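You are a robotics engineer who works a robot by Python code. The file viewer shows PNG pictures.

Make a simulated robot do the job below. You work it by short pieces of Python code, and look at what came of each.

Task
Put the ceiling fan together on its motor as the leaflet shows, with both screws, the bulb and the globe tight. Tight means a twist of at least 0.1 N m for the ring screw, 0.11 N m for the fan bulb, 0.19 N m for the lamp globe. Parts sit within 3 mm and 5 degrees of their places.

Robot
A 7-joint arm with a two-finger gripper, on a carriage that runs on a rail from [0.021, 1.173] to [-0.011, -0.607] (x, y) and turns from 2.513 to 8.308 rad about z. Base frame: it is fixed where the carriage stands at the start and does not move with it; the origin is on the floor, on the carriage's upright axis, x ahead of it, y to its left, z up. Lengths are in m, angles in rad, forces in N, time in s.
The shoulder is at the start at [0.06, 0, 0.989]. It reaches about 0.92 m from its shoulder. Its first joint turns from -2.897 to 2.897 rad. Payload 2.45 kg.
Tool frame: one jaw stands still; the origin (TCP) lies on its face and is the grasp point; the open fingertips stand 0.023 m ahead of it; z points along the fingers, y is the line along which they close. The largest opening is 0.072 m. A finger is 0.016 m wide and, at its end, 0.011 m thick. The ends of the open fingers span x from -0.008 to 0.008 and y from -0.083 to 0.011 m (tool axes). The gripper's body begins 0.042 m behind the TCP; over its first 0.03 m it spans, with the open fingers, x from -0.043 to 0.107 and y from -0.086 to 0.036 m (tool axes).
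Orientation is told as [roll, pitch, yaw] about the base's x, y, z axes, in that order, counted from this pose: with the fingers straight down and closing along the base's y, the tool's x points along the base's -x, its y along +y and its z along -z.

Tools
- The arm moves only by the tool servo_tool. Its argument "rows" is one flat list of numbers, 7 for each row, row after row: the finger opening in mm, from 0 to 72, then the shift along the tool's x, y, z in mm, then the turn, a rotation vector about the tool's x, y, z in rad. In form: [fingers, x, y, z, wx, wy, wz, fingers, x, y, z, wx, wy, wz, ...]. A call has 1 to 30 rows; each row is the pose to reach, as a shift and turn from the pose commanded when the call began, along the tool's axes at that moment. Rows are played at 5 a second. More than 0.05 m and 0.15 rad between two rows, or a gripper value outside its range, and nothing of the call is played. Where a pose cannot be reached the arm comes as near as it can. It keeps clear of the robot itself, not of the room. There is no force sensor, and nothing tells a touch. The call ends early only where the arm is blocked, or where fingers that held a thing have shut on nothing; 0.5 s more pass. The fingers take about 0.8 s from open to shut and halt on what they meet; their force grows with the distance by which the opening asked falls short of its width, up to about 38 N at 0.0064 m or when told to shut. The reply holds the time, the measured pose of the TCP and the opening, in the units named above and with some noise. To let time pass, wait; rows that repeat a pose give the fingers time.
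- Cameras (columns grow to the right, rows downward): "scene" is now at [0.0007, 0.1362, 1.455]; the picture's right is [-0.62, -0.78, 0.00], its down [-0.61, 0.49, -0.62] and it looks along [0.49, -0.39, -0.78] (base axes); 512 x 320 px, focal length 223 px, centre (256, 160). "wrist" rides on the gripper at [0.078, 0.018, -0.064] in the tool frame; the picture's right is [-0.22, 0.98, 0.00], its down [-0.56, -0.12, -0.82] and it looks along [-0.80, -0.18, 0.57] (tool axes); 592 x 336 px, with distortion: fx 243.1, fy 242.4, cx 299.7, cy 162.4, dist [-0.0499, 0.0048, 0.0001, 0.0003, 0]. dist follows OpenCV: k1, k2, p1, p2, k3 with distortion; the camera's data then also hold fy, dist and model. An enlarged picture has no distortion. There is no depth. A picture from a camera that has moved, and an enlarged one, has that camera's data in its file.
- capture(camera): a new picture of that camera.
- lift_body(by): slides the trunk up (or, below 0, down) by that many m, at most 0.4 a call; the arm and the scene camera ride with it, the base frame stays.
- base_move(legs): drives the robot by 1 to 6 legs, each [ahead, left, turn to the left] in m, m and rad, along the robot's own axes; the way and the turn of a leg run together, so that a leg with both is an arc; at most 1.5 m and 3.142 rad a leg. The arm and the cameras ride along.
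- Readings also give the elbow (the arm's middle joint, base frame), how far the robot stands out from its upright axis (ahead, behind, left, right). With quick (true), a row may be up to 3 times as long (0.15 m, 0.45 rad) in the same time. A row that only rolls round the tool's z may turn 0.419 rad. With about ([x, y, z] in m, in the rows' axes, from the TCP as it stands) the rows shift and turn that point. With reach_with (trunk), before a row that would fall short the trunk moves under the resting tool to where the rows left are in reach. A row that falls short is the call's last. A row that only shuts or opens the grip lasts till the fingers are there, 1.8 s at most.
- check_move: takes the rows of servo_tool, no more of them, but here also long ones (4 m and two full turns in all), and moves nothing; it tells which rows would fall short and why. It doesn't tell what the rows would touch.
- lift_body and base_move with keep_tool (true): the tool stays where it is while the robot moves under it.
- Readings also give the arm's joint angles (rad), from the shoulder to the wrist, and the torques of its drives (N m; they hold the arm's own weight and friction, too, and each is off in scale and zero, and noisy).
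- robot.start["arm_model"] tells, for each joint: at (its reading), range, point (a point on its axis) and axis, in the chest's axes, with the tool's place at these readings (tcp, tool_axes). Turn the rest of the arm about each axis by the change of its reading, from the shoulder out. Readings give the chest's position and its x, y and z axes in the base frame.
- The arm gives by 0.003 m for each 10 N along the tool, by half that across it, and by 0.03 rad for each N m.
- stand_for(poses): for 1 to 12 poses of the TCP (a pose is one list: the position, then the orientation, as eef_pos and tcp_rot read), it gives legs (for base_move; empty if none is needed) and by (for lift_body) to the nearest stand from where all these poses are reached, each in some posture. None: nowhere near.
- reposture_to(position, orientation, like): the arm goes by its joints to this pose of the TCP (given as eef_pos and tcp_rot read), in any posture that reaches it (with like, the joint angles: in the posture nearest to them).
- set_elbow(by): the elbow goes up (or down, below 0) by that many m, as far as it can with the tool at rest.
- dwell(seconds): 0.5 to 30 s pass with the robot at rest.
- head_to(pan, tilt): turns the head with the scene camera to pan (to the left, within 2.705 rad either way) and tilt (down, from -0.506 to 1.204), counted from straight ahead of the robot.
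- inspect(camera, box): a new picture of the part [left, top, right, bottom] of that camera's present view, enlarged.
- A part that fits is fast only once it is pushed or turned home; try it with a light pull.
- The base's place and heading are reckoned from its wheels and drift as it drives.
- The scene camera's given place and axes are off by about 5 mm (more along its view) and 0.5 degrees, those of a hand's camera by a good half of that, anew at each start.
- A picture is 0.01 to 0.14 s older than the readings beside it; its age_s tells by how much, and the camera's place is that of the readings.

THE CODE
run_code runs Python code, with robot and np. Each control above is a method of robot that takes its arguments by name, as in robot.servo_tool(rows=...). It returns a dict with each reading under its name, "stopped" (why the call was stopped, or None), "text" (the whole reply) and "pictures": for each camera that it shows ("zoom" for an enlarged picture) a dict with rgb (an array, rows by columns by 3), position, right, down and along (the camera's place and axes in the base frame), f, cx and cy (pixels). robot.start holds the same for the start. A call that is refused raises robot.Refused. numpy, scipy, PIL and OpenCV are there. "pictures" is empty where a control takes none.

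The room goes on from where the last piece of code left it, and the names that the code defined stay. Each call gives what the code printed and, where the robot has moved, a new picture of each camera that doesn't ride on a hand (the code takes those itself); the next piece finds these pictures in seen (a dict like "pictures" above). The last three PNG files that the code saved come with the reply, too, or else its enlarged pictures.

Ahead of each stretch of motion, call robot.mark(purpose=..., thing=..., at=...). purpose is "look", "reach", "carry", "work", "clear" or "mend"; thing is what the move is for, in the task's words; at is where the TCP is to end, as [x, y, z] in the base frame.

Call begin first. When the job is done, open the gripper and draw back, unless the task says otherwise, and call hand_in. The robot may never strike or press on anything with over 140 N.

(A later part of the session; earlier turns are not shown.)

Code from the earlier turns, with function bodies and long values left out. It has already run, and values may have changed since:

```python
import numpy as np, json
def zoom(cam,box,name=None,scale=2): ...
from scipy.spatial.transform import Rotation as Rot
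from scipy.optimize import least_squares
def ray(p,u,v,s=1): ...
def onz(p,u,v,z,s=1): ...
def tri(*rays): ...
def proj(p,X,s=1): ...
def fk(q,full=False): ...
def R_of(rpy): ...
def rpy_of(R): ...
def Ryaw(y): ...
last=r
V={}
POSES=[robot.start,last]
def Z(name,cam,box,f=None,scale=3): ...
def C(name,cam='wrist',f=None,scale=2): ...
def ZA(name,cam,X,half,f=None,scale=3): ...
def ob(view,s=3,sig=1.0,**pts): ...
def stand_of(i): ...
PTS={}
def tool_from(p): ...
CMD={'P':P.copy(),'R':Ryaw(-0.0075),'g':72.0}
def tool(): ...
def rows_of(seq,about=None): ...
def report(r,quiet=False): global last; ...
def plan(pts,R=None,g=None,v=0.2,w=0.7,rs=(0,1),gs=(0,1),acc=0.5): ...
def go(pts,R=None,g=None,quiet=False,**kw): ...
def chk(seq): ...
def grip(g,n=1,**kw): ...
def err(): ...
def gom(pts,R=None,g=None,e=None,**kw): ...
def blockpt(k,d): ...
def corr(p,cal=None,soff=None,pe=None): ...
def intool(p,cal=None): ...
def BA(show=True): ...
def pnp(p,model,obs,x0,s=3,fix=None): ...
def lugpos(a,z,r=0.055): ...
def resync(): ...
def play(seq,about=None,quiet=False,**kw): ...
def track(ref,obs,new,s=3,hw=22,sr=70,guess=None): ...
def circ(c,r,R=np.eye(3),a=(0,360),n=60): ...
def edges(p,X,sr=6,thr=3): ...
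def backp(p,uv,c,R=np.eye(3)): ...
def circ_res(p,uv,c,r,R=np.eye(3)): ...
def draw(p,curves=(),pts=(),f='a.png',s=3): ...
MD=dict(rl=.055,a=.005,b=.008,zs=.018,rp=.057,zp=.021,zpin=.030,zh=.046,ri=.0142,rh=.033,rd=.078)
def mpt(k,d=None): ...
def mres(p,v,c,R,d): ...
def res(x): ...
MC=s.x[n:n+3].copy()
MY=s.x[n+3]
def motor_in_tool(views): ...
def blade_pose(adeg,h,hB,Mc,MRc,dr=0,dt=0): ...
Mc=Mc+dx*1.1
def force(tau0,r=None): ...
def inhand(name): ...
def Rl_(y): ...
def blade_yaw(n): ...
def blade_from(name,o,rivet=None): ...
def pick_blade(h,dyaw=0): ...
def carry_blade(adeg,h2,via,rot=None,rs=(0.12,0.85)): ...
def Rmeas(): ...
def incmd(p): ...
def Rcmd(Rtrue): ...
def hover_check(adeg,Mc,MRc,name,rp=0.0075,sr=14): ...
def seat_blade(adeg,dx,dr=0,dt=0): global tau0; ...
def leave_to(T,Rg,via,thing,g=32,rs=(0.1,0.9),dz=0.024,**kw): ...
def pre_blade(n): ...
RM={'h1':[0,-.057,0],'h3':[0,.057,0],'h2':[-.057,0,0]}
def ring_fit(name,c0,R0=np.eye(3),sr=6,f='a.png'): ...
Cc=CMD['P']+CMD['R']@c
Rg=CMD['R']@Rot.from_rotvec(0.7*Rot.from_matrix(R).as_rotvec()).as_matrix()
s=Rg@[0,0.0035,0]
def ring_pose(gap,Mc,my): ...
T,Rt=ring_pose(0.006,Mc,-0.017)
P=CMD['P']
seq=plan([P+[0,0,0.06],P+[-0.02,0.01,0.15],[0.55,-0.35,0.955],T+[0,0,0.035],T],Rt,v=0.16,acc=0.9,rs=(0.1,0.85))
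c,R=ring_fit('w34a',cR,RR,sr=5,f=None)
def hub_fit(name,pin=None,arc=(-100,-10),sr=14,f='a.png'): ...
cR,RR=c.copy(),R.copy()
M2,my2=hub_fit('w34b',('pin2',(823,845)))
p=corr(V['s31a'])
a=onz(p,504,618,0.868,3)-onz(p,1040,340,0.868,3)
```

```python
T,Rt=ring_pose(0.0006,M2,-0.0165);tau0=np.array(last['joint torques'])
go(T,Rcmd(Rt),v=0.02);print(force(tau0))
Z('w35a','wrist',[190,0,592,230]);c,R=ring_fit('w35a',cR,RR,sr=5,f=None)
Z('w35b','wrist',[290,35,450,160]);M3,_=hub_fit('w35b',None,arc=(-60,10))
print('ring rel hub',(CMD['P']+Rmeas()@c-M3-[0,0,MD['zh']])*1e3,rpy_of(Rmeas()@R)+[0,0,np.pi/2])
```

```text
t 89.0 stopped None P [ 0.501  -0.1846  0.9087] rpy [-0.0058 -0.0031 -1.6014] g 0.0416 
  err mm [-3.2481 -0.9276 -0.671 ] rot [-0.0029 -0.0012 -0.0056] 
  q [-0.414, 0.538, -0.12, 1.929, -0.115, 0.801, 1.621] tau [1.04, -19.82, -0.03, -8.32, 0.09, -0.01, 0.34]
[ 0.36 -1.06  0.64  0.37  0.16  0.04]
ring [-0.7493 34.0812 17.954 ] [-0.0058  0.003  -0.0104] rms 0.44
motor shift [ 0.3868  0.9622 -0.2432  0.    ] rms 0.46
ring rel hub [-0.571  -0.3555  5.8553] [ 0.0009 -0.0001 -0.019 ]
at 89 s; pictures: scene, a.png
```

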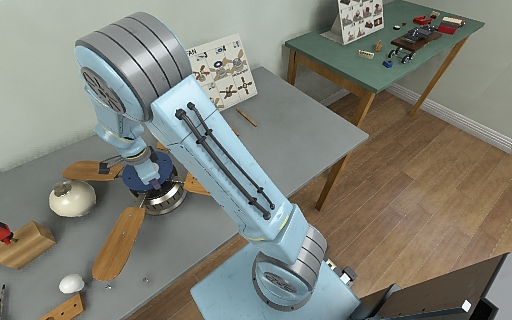

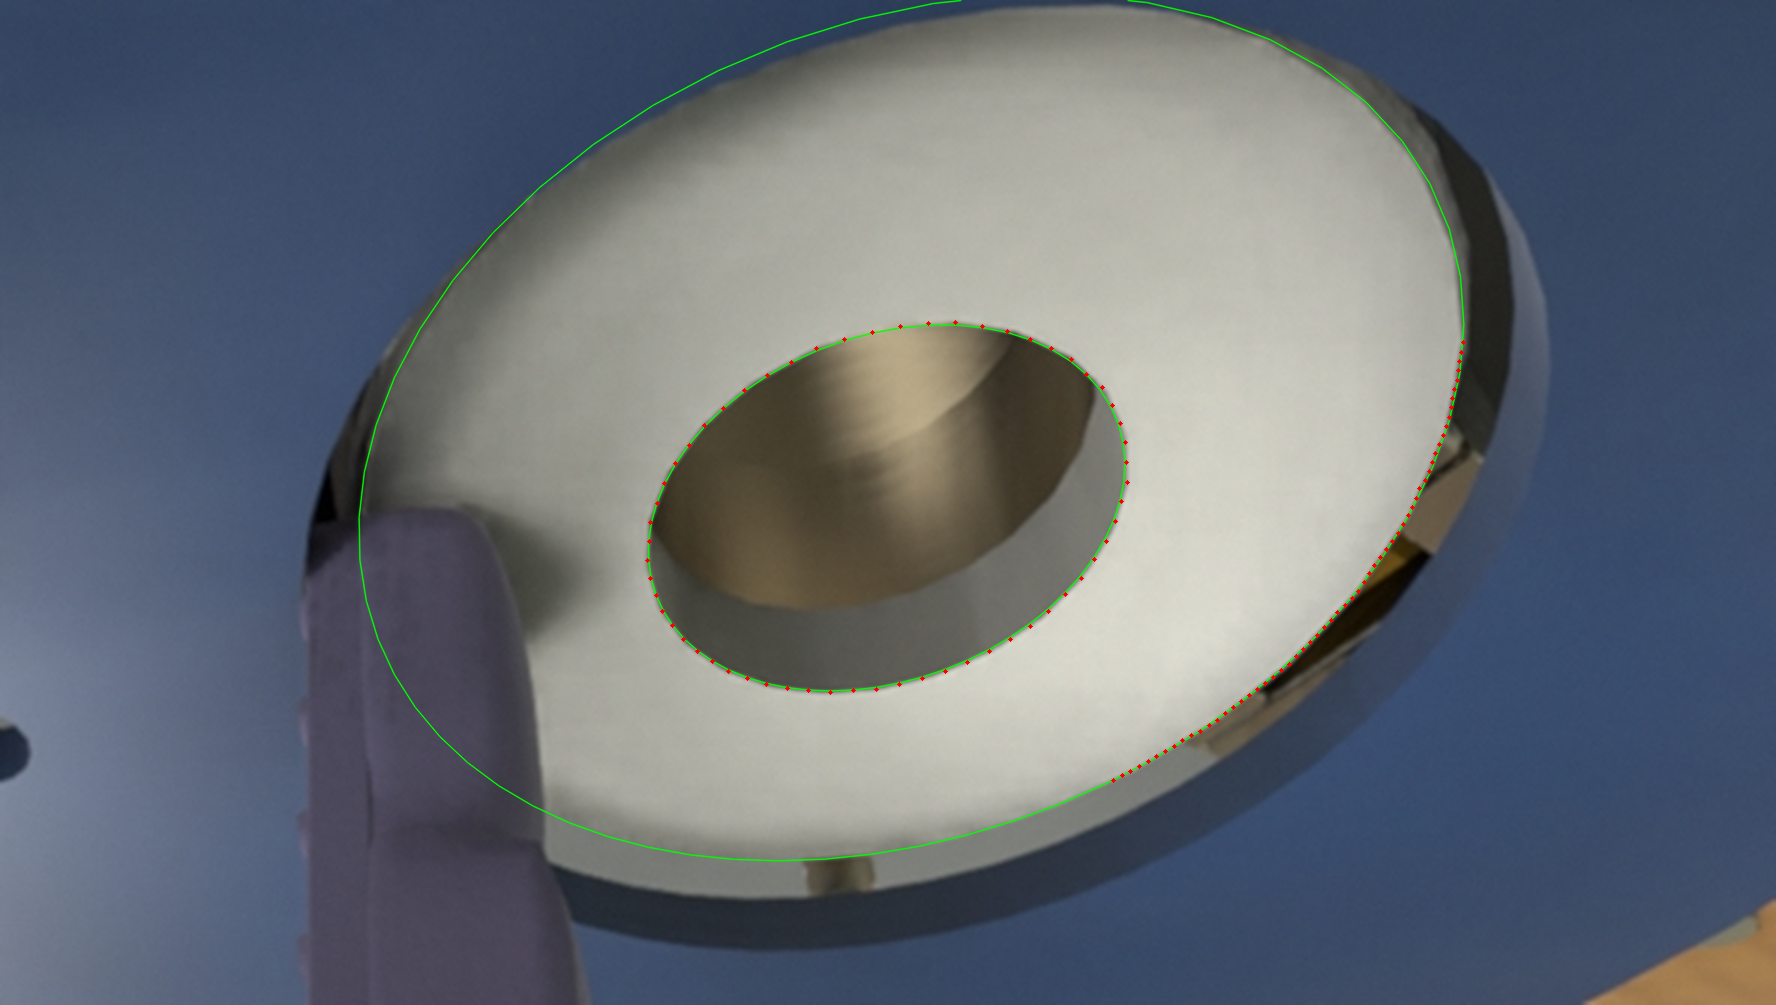

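```python
Rt=Rot.from_rotvec([0,0,0.002]).as_matrix()@CMD['R']
T=CMD['P']+CMD['R']@cR+[0.00055,0.00035,-0.0003]-Rt@cR
play([(T,Rt,0)])
Z('w36b','wrist',[290,35,450,160]);M3,_=hub_fit('w36b',None,arc=(-60,10),f=None)
e=(CMD['P']+Rmeas()@c-M3-[0,0,MD['zh']])*1e3;print('ring rel hub',e,rpy_of(Rmeas()@R)+[0,0,np.pi/2])
if np.linalg.norm(e[:2])<0.55:
    robot.mark(purpose='clear',thing='ring',at=(T+[0,0,0.05]).tolist())
    grip(56)
    C('w37',f='a.png');ZA('s37a','scene',MC+[0,0,0.02],0.09,'c.png',3);
```

```text
t 89.4 stopped None P [ 0.5039 -0.1851  0.9083] rpy [-0.0045 -0.0029 -1.6008] g 0.0416 
  err mm [-0.9683 -1.7114 -0.8094] rot [-0.0028 -0.0025 -0.0071] 
  q [-0.414, 0.541, -0.12, 1.923, -0.115, 0.803, 1.62] tau [1.5, -20.46, 0.14, -8.46, 0.09, -0.04, 0.31]
motor shift [-0.3463  0.832   0.0329  0.    ] rms 0.44
ring rel hub [0.7209 0.0684 5.3002] [ 0.0015  0.     -0.0187]
at 89 s; pictures: scene, 259_zoom.png
```

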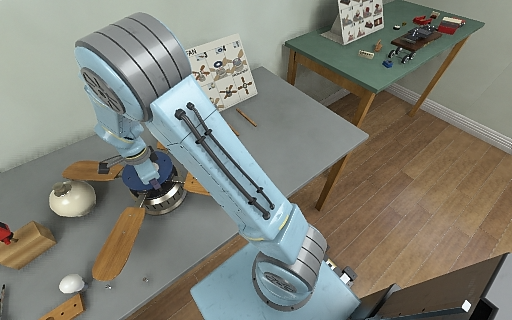

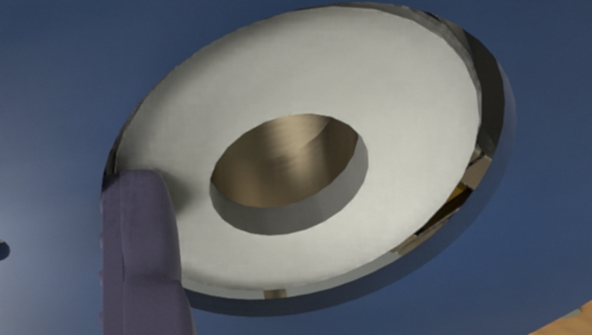

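```python
robot.mark(purpose='clear',thing='ring',at=(T+[0,0,0.05]).tolist())
grip(54)
C('w37',f='a.png');ZA('s37a','scene',MC+[0,0,0.02],0.09,'c.png',3);
Z('w37a','wrist',[190,0,592,230],'b.png');
```

```text
t 90.0 stopped None P [ 0.5047 -0.1854  0.9076] rpy [-0.0058 -0.0045 -1.5912] g 0.0537 
  err mm [-0.0984 -2.0022 -1.4648] rot [-0.0043 -0.0012  0.0026] 
  q [-0.412, 0.541, -0.117, 1.923, -0.117, 0.801, 1.613] tau [1.18, -19.27, -0.15, -7.57, 0.12, 0.02, 0.31]
at 90 s; pictures: scene, a.png, c.png, b.png
```

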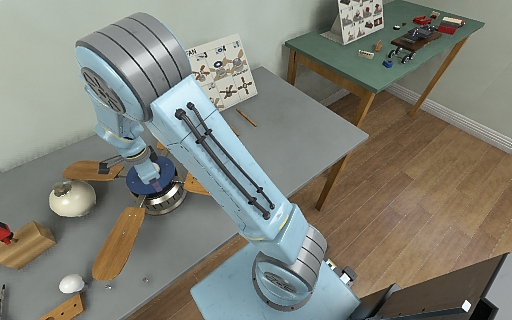

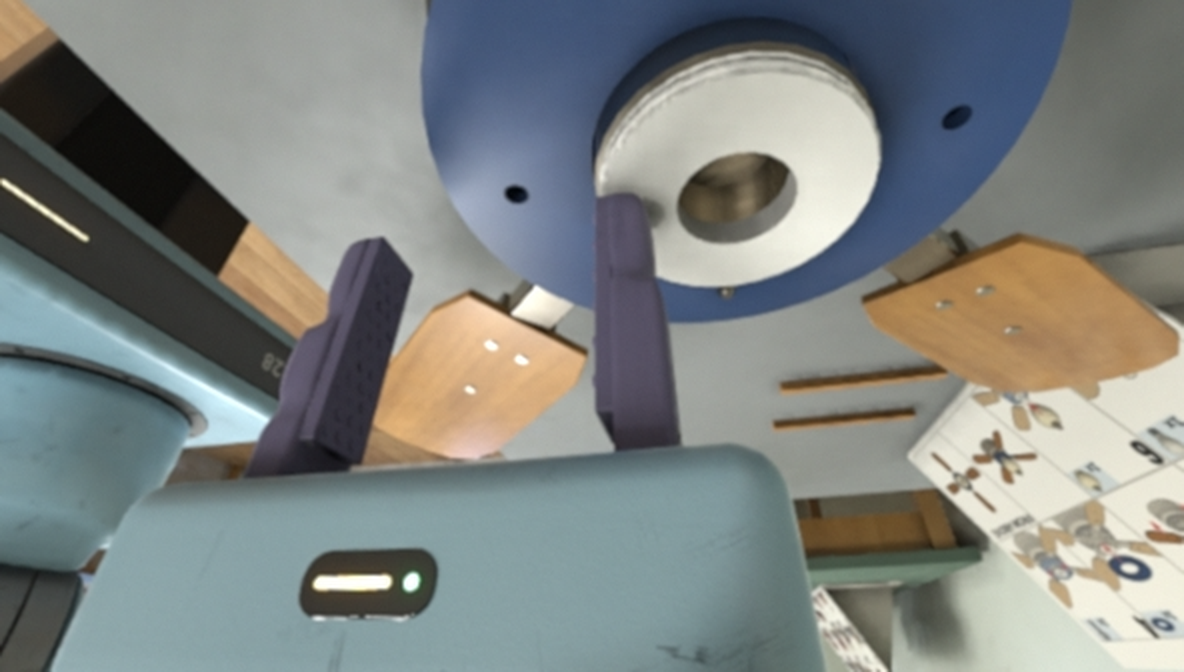

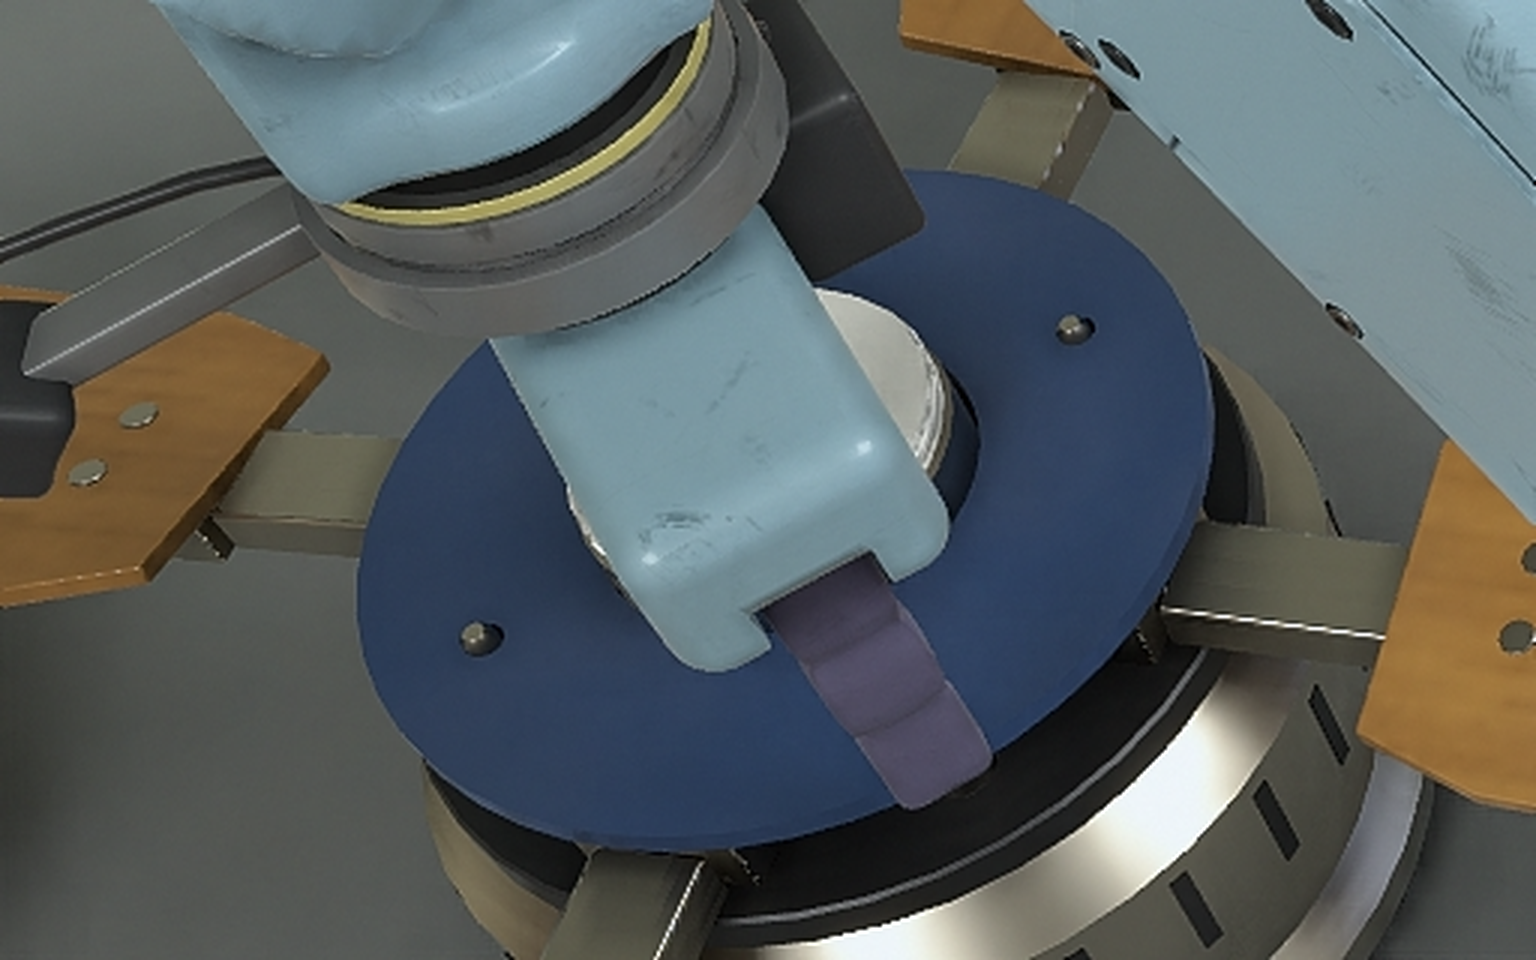

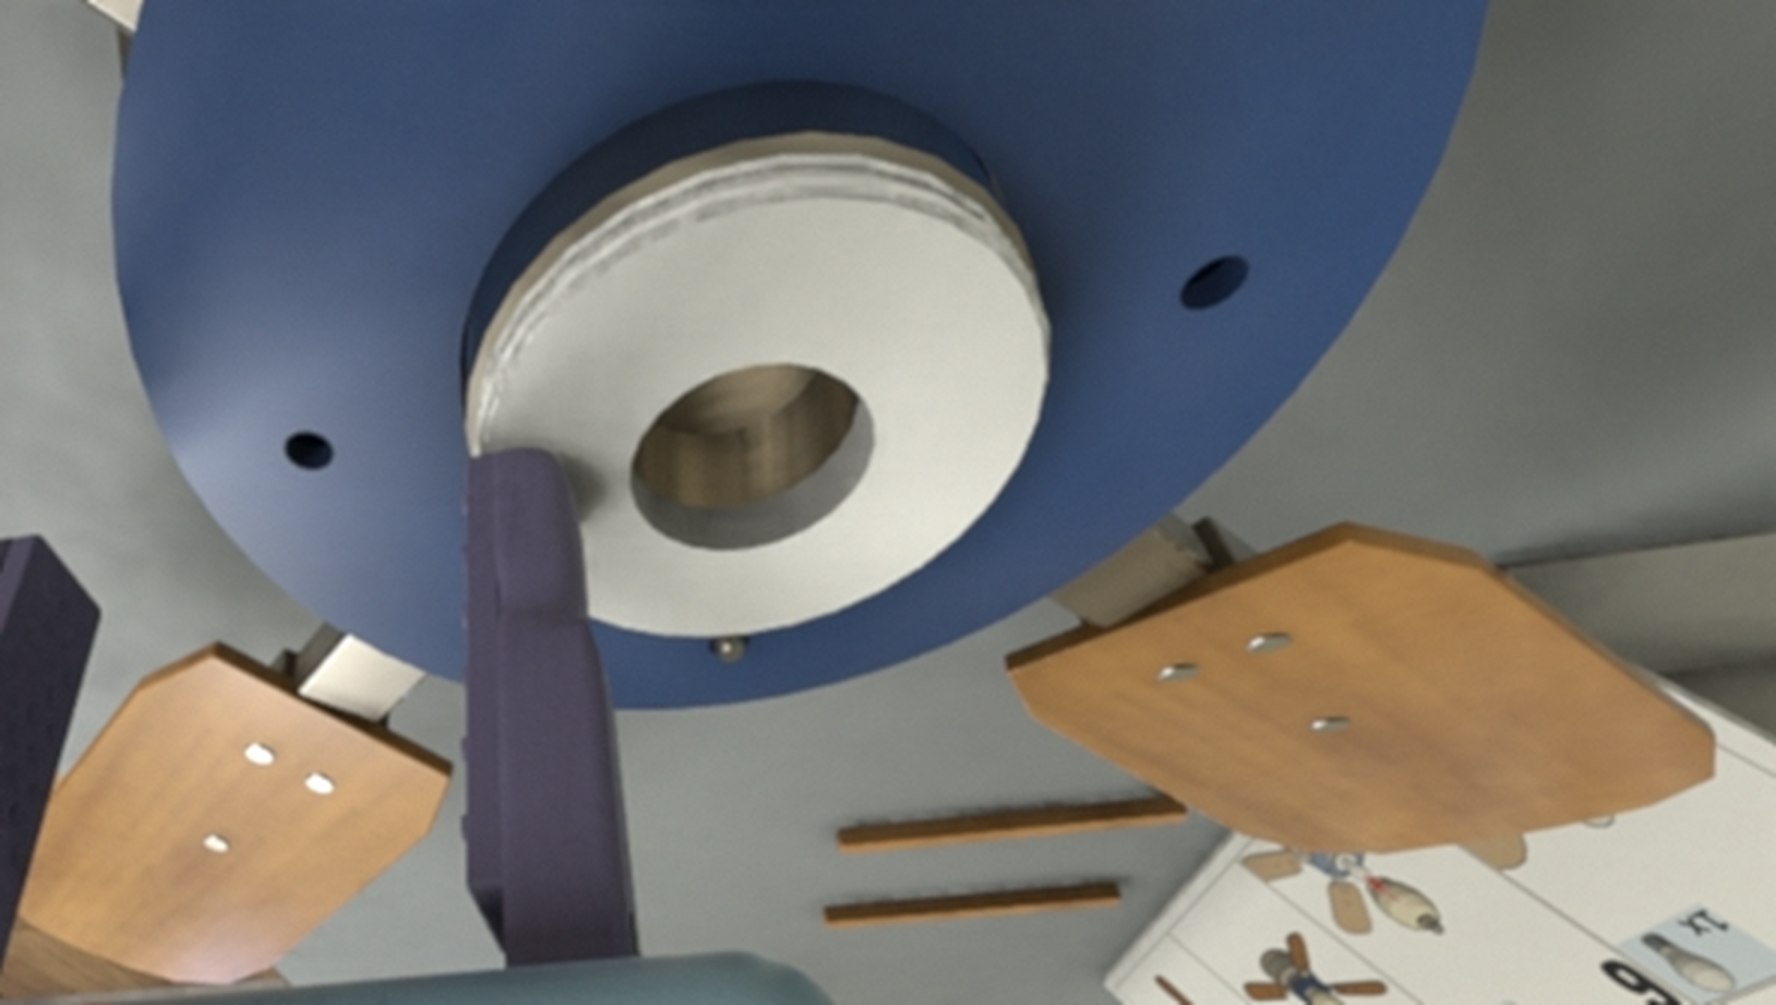

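```python
p=intool(V['w37a'])
def fitc(p,items,c0,R0=np.eye(3),srs=(8,3),free=True,f=None):
    x=np.array([*c0,0,0,0.])
    for it in srs:
        R=Rot.from_rotvec(x[3:]).as_matrix()@R0
        Es=[edges(p,circ(x[:3]+R@c,r,R,a,n),it) for c,r,a,n in items]
        def res(x):
            R=Rot.from_rotvec(x[3:]).as_matrix()@R0
            return np.concatenate([circ_res(p,E,x[:3]+R@c,r,R) for (c,r,a,n),E in zip(items,Es) if len(E)]+[x[3:]/(0.05 if free else 1e-4)])
        s=least_squares(res,x,x_scale=1e-3,loss='soft_l1',f_scale=0.3);x=s.x
    R=Rot.from_rotvec(x[3:]).as_matrix()@R0
    if f: draw(p,[circ(x[:3]+R@c,r,R) for c,r,a,n in items],Es,f)
    return x[:3],R,np.sqrt(np.mean(s.fun**2)).round(2)
O=np.zeros(3)
cr,Rr,e=fitc(p,[(O,.076,(75,130),40),(O,.076,(145,185),20),(O,.076,(235,290),30),(np.array(RM['h1']),.0035,(0,360),24),(np.array(RM['h3']),.0035,(0,360),24)],[-0.0007,0.0335,0.04],f='a.png');print(cr*1e3,Rot.from_matrix(Rr).as_rotvec(),e)
ch,Rh,e=fitc(p,[(O,MD['ri'],(0,360),60),(O,MD['rh'],(100,215),40)],[-0.0007,0.0335,0.0232]);print(ch*1e3,Rot.from_matrix(Rh).as_rotvec(),e)
print(Rmeas()@(cr-ch)*1e3)
q=incmd(V['w37a']);top=CMD['P']+Rmeas()@ch
for nm,uv,rad in (('t -45',(1329,724),0.19),('t -135',(217,843),0.19)):
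    zs=np.linspace(0.83,0.87,401);rr=[np.linalg.norm((onz(q,*uv,z,3)-top)[:2]) for z in zs];z=zs[np.argmin(np.abs(np.array(rr)-rad))];print(nm,'above disk',(z-top[2]+MD['zh'])*1e3)
b=onz(q,725,433,top[2]-0.02,3);print([ (dz,np.linalg.norm((onz(q,725,433,top[2]-dz,3)-top)[:2]).round(4)) for dz in (.016,.018,.02,.022,.024)])
```

```text
[-1.9272 33.26   41.9208] [-0.0011  0.0028 -0.0066] 0.33
[-1.0801 33.1984 23.2851] [-0.0042 -0.     -0.    ] 0.13
[ -0.0665  -0.925  -18.632 ]
t -45 above disk 11.692117695035954
t -135 above disk 12.292117695035888
[(0.016, np.float64(0.0083)), (0.018, np.float64(0.01)), (0.02, np.float64(0.0117)), (0.022, np.float64(0.0134)), (0.024, np.float64(0.0152))]
at 90 s; pictures: a.png
```

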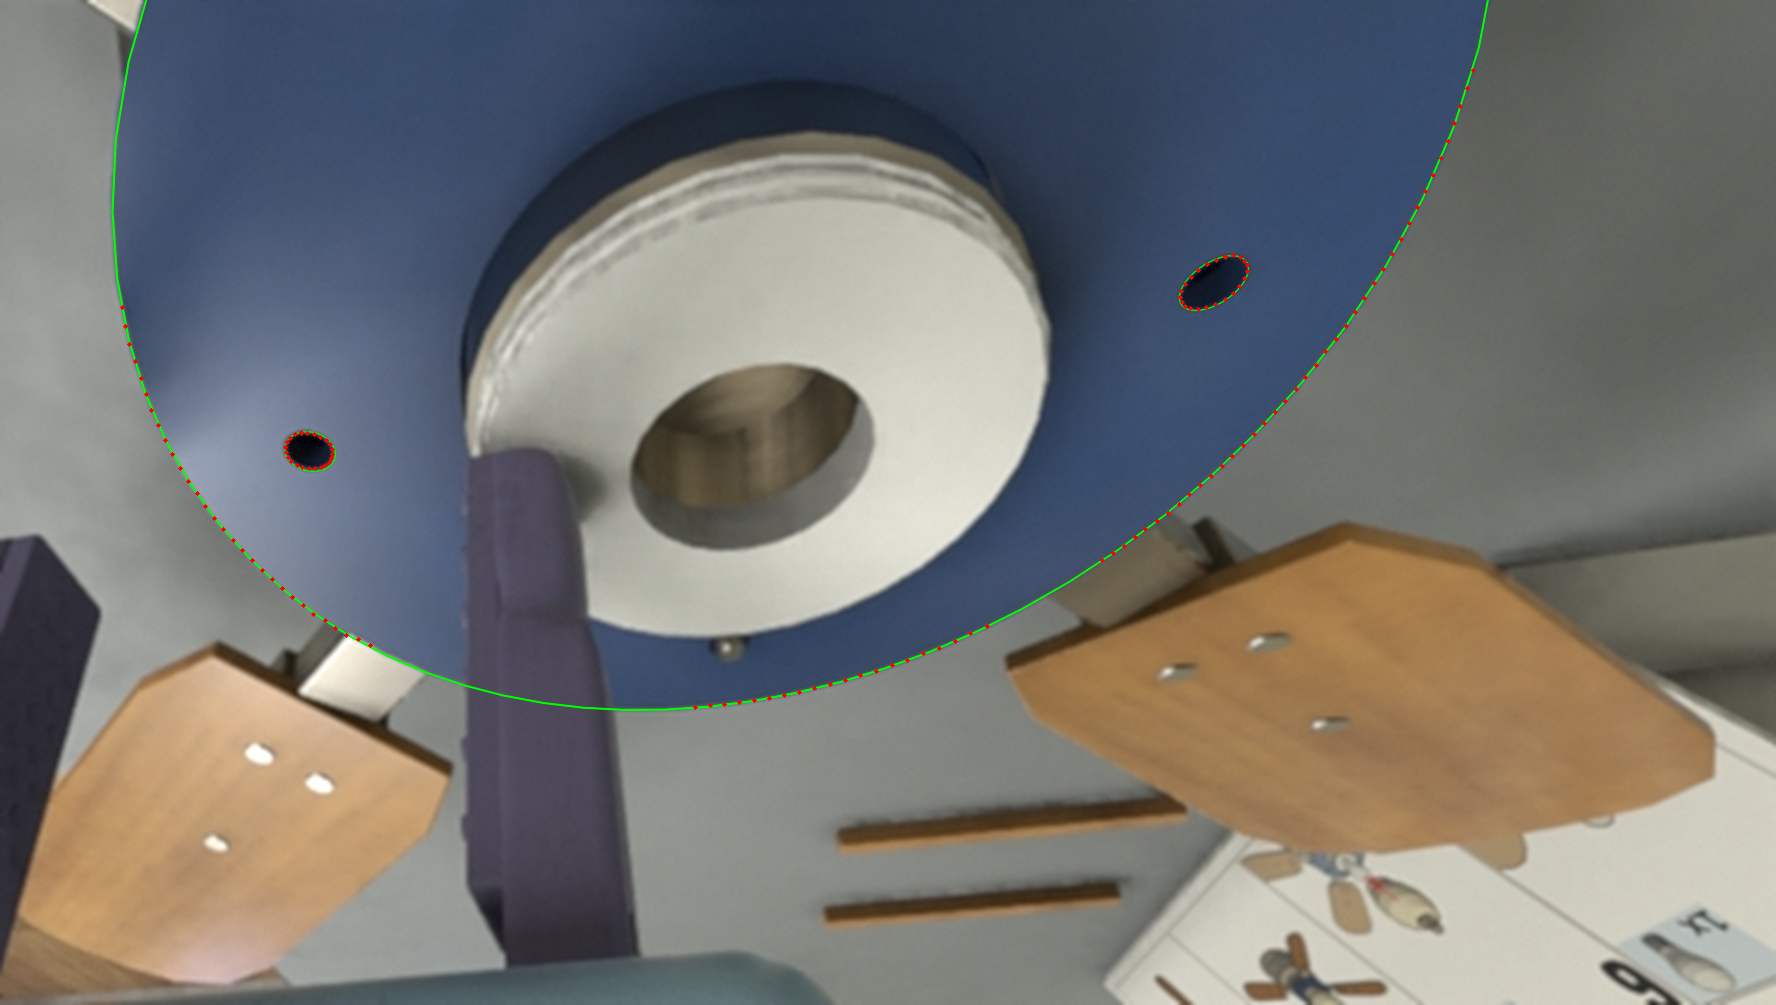

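```python
top=CMD['P']+Rmeas()@ch;Rt=Ryaw(-np.pi/2-0.017)
T=top-Rt@[0,-0.0362,0.023];P=CMD['P']
robot.mark(purpose='work',thing='ring',at=(T-[0,0,0.02]).tolist())
go([P+[0,0,0.014],T+[0,0,0.016],T+[0,0,0.003]],Rcmd(Rt),72,v=0.08)
Z('w38a','wrist',[90,30,350,170]);p=intool(V['w38a'])
ch,Rh,e=fitc(p,[(O,MD['ri'],(0,360),60),(O,MD['rh'],(150,225),40)],[0,-0.0362,0.026],srs=(14,4),free=False,R0=Rmeas().T@Rt,f='a.png');print(ch*1e3,e)
```

```text
t 92.0 stopped None P [ 0.5735 -0.1867  0.9087] rpy [-0.0022  0.0049 -1.5919] g 0.0715 
  err mm [-0.5394 -0.9392 -2.8869] rot [ 0.0009  0.001  -0.001 ] 
  q [-0.358, 0.66, -0.119, 1.676, -0.145, 0.949, 1.524] tau [1.12, -22.38, -0.19, -8.29, 0.14, 0.02, 0.37]
[ -0.5138 -35.9189  24.4858] 0.17
at 92 s; pictures: scene, a.png
```

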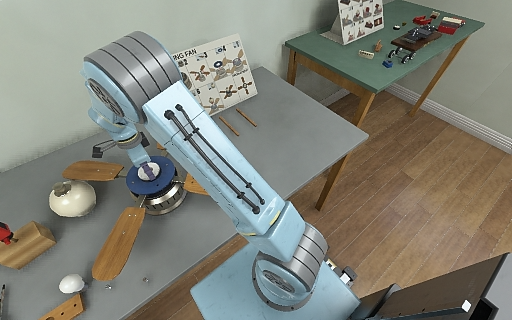

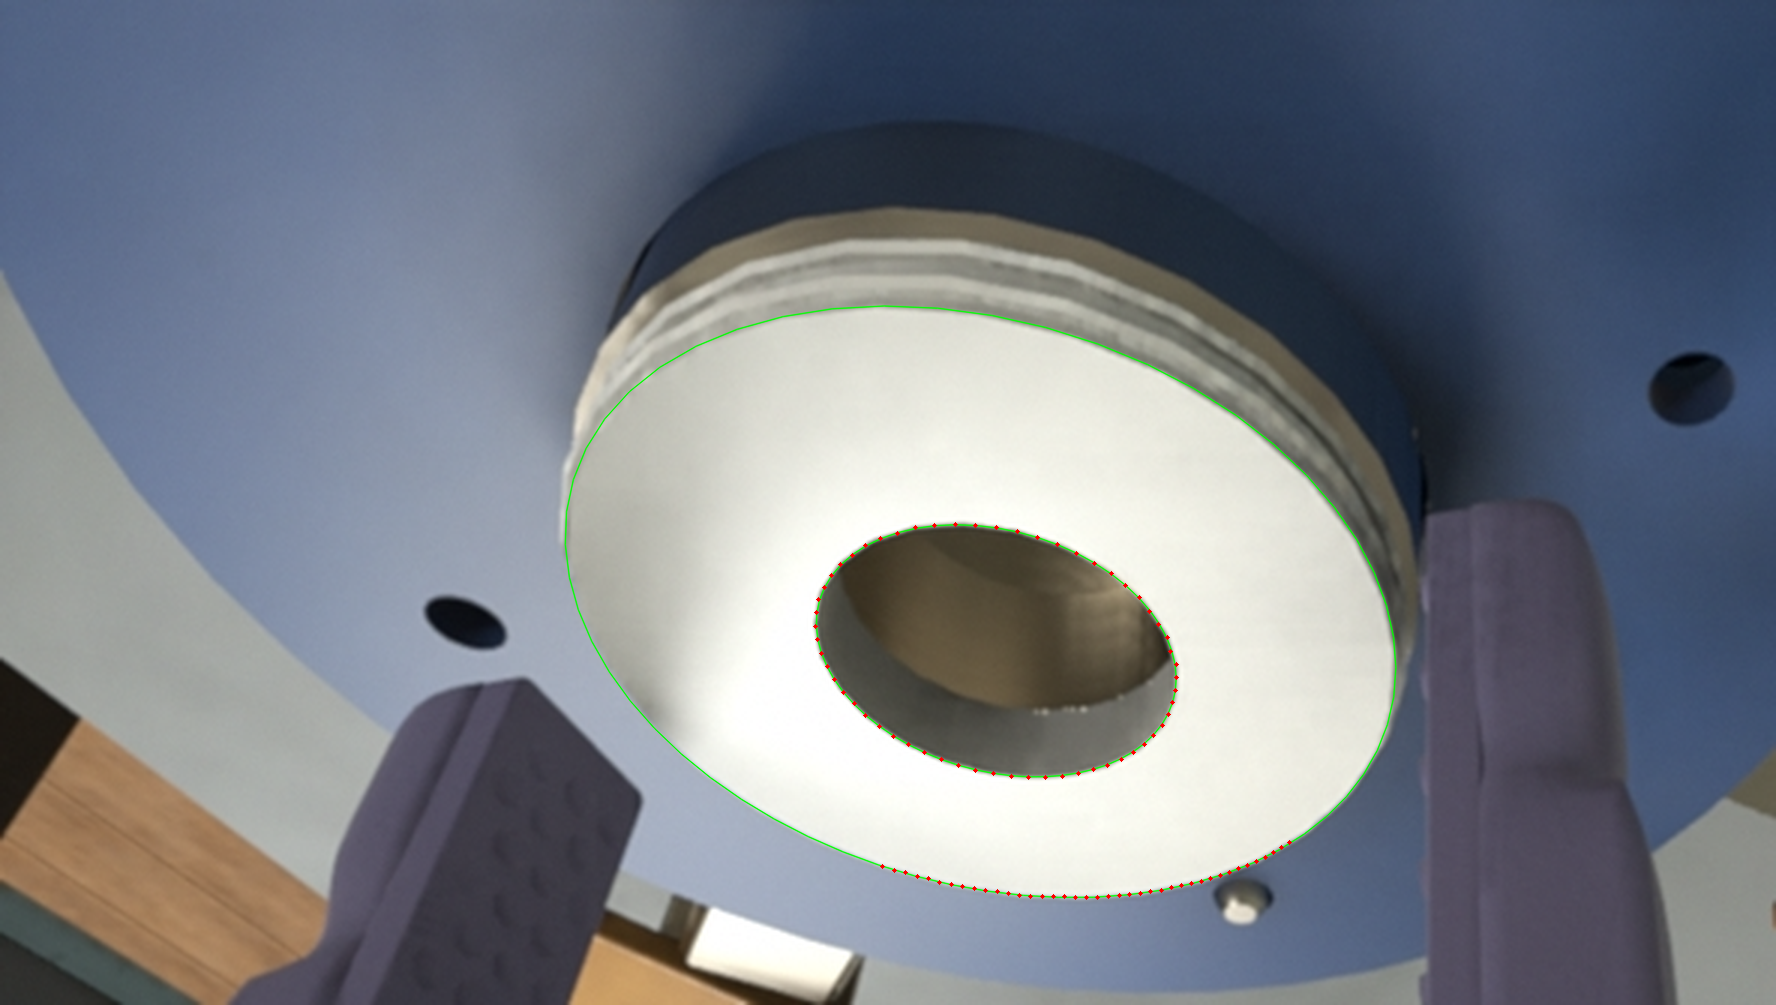

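```python
P=CMD['P'].copy();Rt=CMD['R'];tau0=np.array(last['joint torques'])
seq=[(P+[0,y*1e-3,-z*1e-3],Rt,72) for y,z in [(0,3),(0,9),(0,15),(0,19),(0.3,20.8),(0.7,22),(0.7,24.5),(0.7,26.5)]]
play(seq);print(force(tau0))
def ring_state(name,z0):
    Z(name,'wrist',[40,30,400,230]);p=intool(V[name]);R0=Rmeas().T@Ryaw(-np.pi/2-0.017)
    ch,Rh,e=fitc(p,[(O,MD['ri'],(0,360),60)],[-0.001,-0.036,z0],srs=(8,3),free=False,R0=R0);print('hub',ch*1e3,e)
    cr,Rr,e=fitc(p,[(O,.076,(-85,-30),40),(O,.076,(115,135),20),(np.array(RM['h3']),.0035,(0,360),24)],ch+[0,0,0.0195],srs=(5,3),free=False,R0=R0,f=name+'.png');print('ring',Rmeas()@(cr-ch)*1e3,e)
ring_state('w39a',0.003)
ZA('s39a','scene',MC+[0,0,0.02],0.09,'b.png',2);
```

```text
t 93.8 stopped None P [ 0.5726 -0.1865  0.8878] rpy [-0.0055  0.0042 -1.5899] g 0.0715 
  err mm [-1.4886 -1.4161  2.72  ] rot [0.0003 0.0043 0.0011] 
  q [-0.358, 0.696, -0.117, 1.682, -0.126, 0.902, 1.531] tau [1.22, -16.56, 0.48, -6.49, 0.17, -0.22, 0.35]
[-2.59 -0.88 10.88  0.01 -0.2  -0.02]
hub [ -0.8941 -36.3046   3.7482] 0.12
ring [ -0.0536   0.2669 -19.928 ] 0.68
at 94 s; pictures: scene, w39a.png, b.png
```

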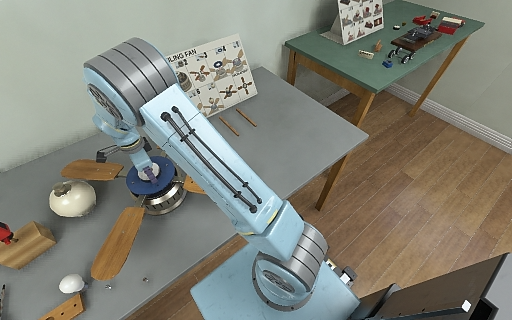

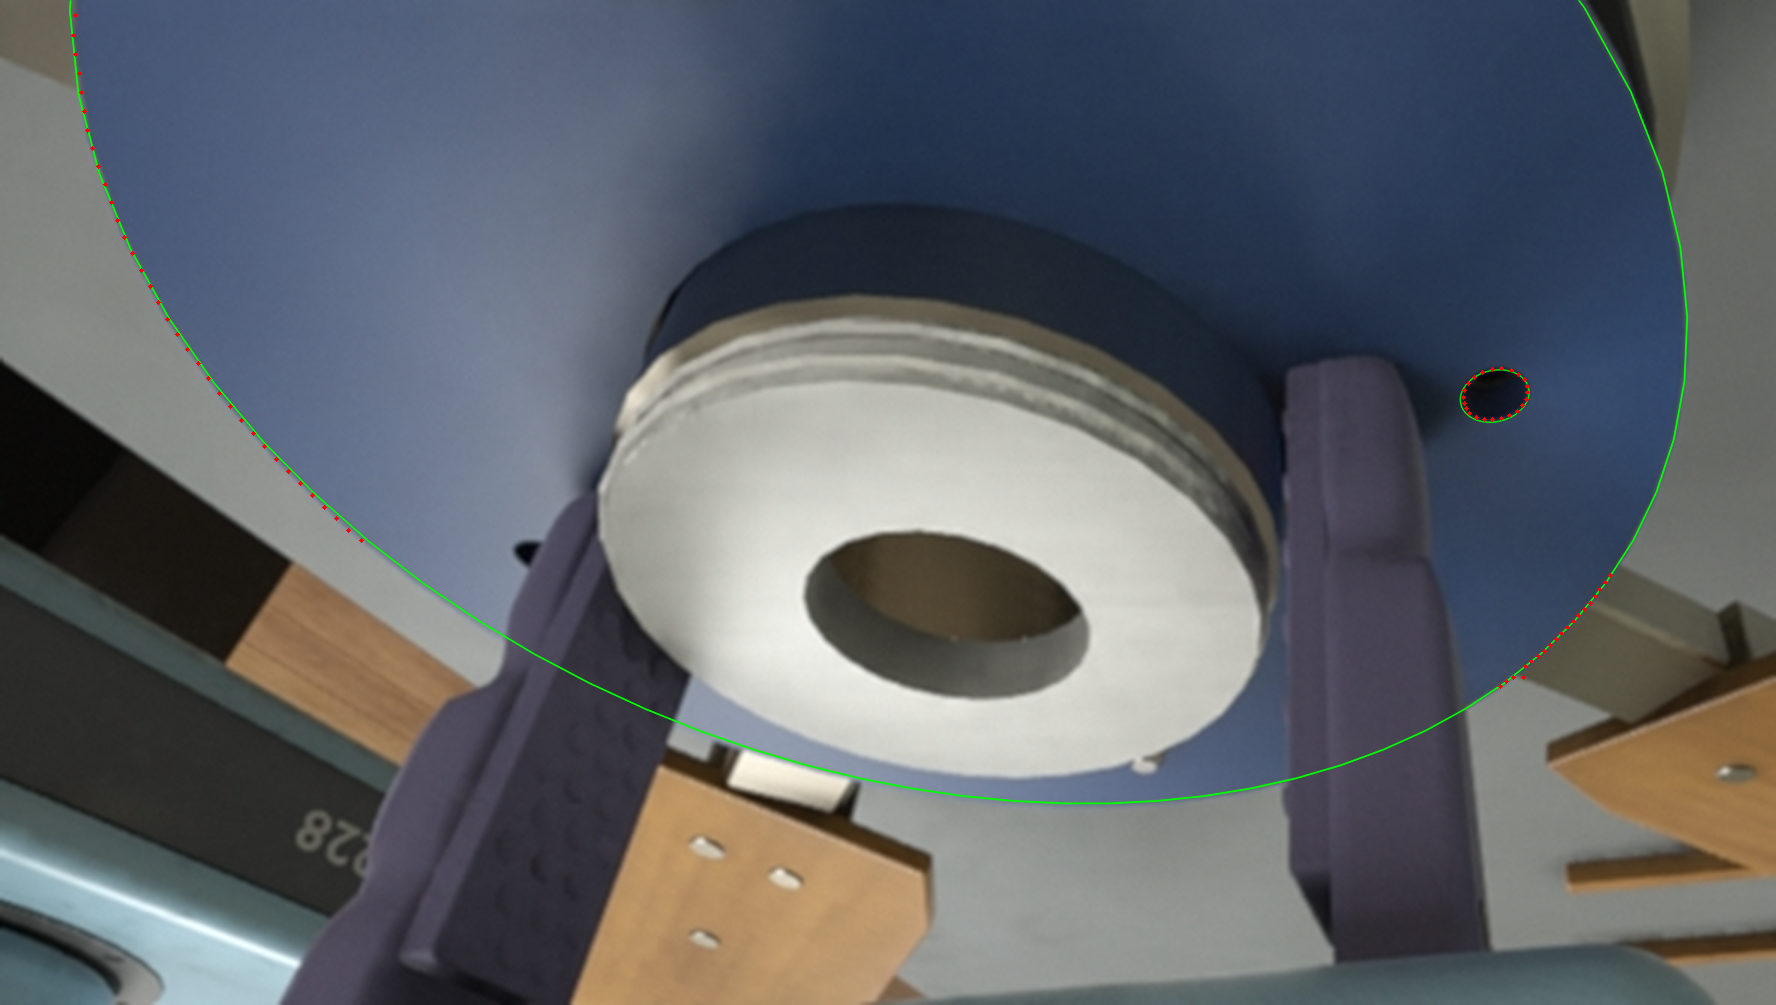

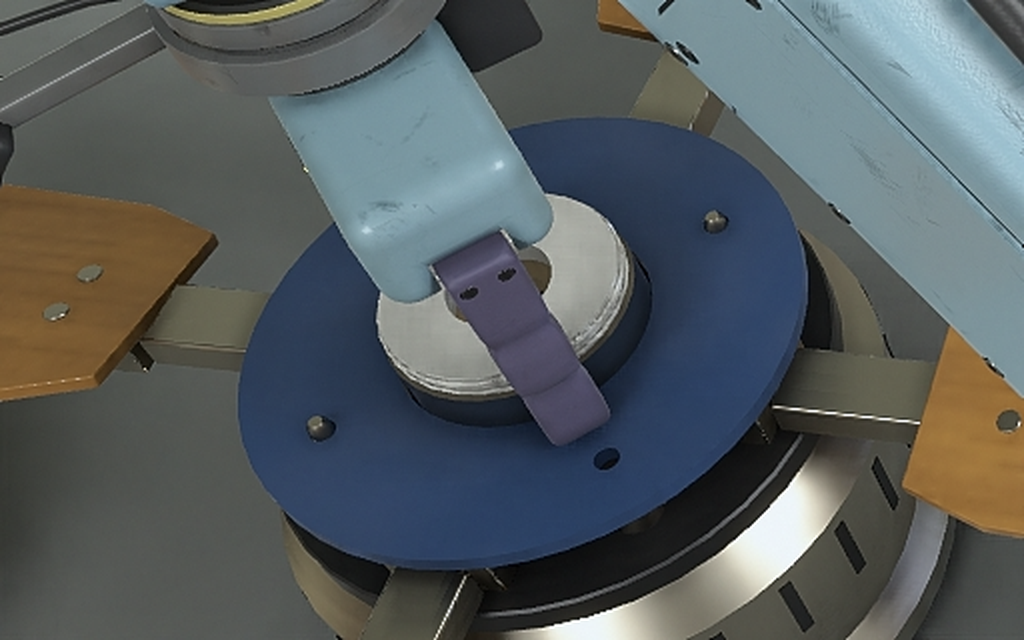

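```python
P=CMD['P'].copy()
robot.mark(purpose='clear',thing='ring',at=(P+[0,0,0.045]).tolist())
go(P+[0,0,0.045],v=0.06)
Z('w40a','wrist',[40,0,400,200]);p=intool(V['w40a']);R0=Rmeas().T@Ryaw(-np.pi/2-0.017)
ch,Rh,e=fitc(p,[(O,MD['ri'],(0,360),60),(O,MD['rh'],(150,225),40)],[-0.001,-0.036,0.043],srs=(8,3),free=False,R0=R0);print('hub',ch*1e3,e)
cr,Rr,e=fitc(p,[(O,.076,(-100,-40),40),(O,.076,(70,135),40),(O,.076,(175,215),20),(np.array(RM['h3']),.0035,(0,360),24),(np.array(RM['h1']),.0035,(0,360),24)],ch+[0,0,0.019],srs=(5,3),free=True,R0=R0,f='a.png');print('ring',Rmeas()@(cr-ch)*1e3,rpy_of(Rmeas()@Rr)+[0,0,np.pi/2],e)
ZA('s40a','scene',[0.36,0.0,0.80],0.13,'b.png',3);
p=corr(V['s1b']);H=PTS['b1h'];Rz=Rot.from_euler('z',blade_yaw('b1')).as_matrix();Rw=Rz@Rot.from_euler('x',10.3,degrees=True).as_matrix();c0=H+[0,0,-0.0042]
uv=np.array([(470,794),(417,745),(288,545),(290,517),(312,494),(345,481),(385,477),(425,484),(465,512),(583,702),(587,746)])/3
OUT=(backp(p,uv,c0,Rw)@Rw.T)@Rz+[0,0,0.0156];print(OUT*1e3)
p=corr(dict(seen['scene'],cam='scene',pose=len(POSES)-1))
for z in (0.70,0.75,0.78): print(z,onz(p,190,290,z),onz(p,360,302,z),onz(p,262,235,z))
```

```text
t 95.5 stopped None P [ 0.5728 -0.187   0.929 ] rpy [-0.0007  0.0032 -1.5912] g 0.0715 
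  err mm [-1.287  -1.862  -1.0855] rot [-0.0008 -0.0005 -0.0003] 
  q [-0.351, 0.63, -0.105, 1.66, -0.182, 1.0, 1.525] tau [1.12, -21.61, -0.05, -8.83, 0.09, 0.17, 0.33]
hub [ -1.3084 -35.3234  44.4134] 0.12
ring [ -0.085    0.0102 -18.7137] [-0.0022 -0.0018 -0.0089] 0.37
[[ 60.8647  29.3006  20.9248]
 [ 94.6259  38.0303  22.5113]
 [229.018   40.6906  22.9947]
 [245.884   32.5555  21.5163]
 [256.2045  16.8667  18.6652]
 [258.1916  -1.2538  15.3721]
 [252.9899 -20.1813  11.9324]
 [240.6147 -35.946    9.0675]
 [215.003  -45.1508   7.3947]
 [ 84.4576 -39.2169   8.4731]
 [ 61.6384 -28.6164  10.3995]]
0.7 [ 0.2054 -0.1088  0.7   ] [-0.1294 -0.4761  0.7   ] [ 0.1978 -0.3812  0.7   ]
0.75 [ 0.1912 -0.1144  0.75  ] [-0.1215 -0.4575  0.75  ] [ 0.1842 -0.3688  0.75  ]
0.78 [ 0.1828 -0.1177  0.78  ] [-0.1167 -0.4463  0.78  ] [ 0.176  -0.3614  0.78  ]
at 96 s; pictures: scene, a.png, b.png
```

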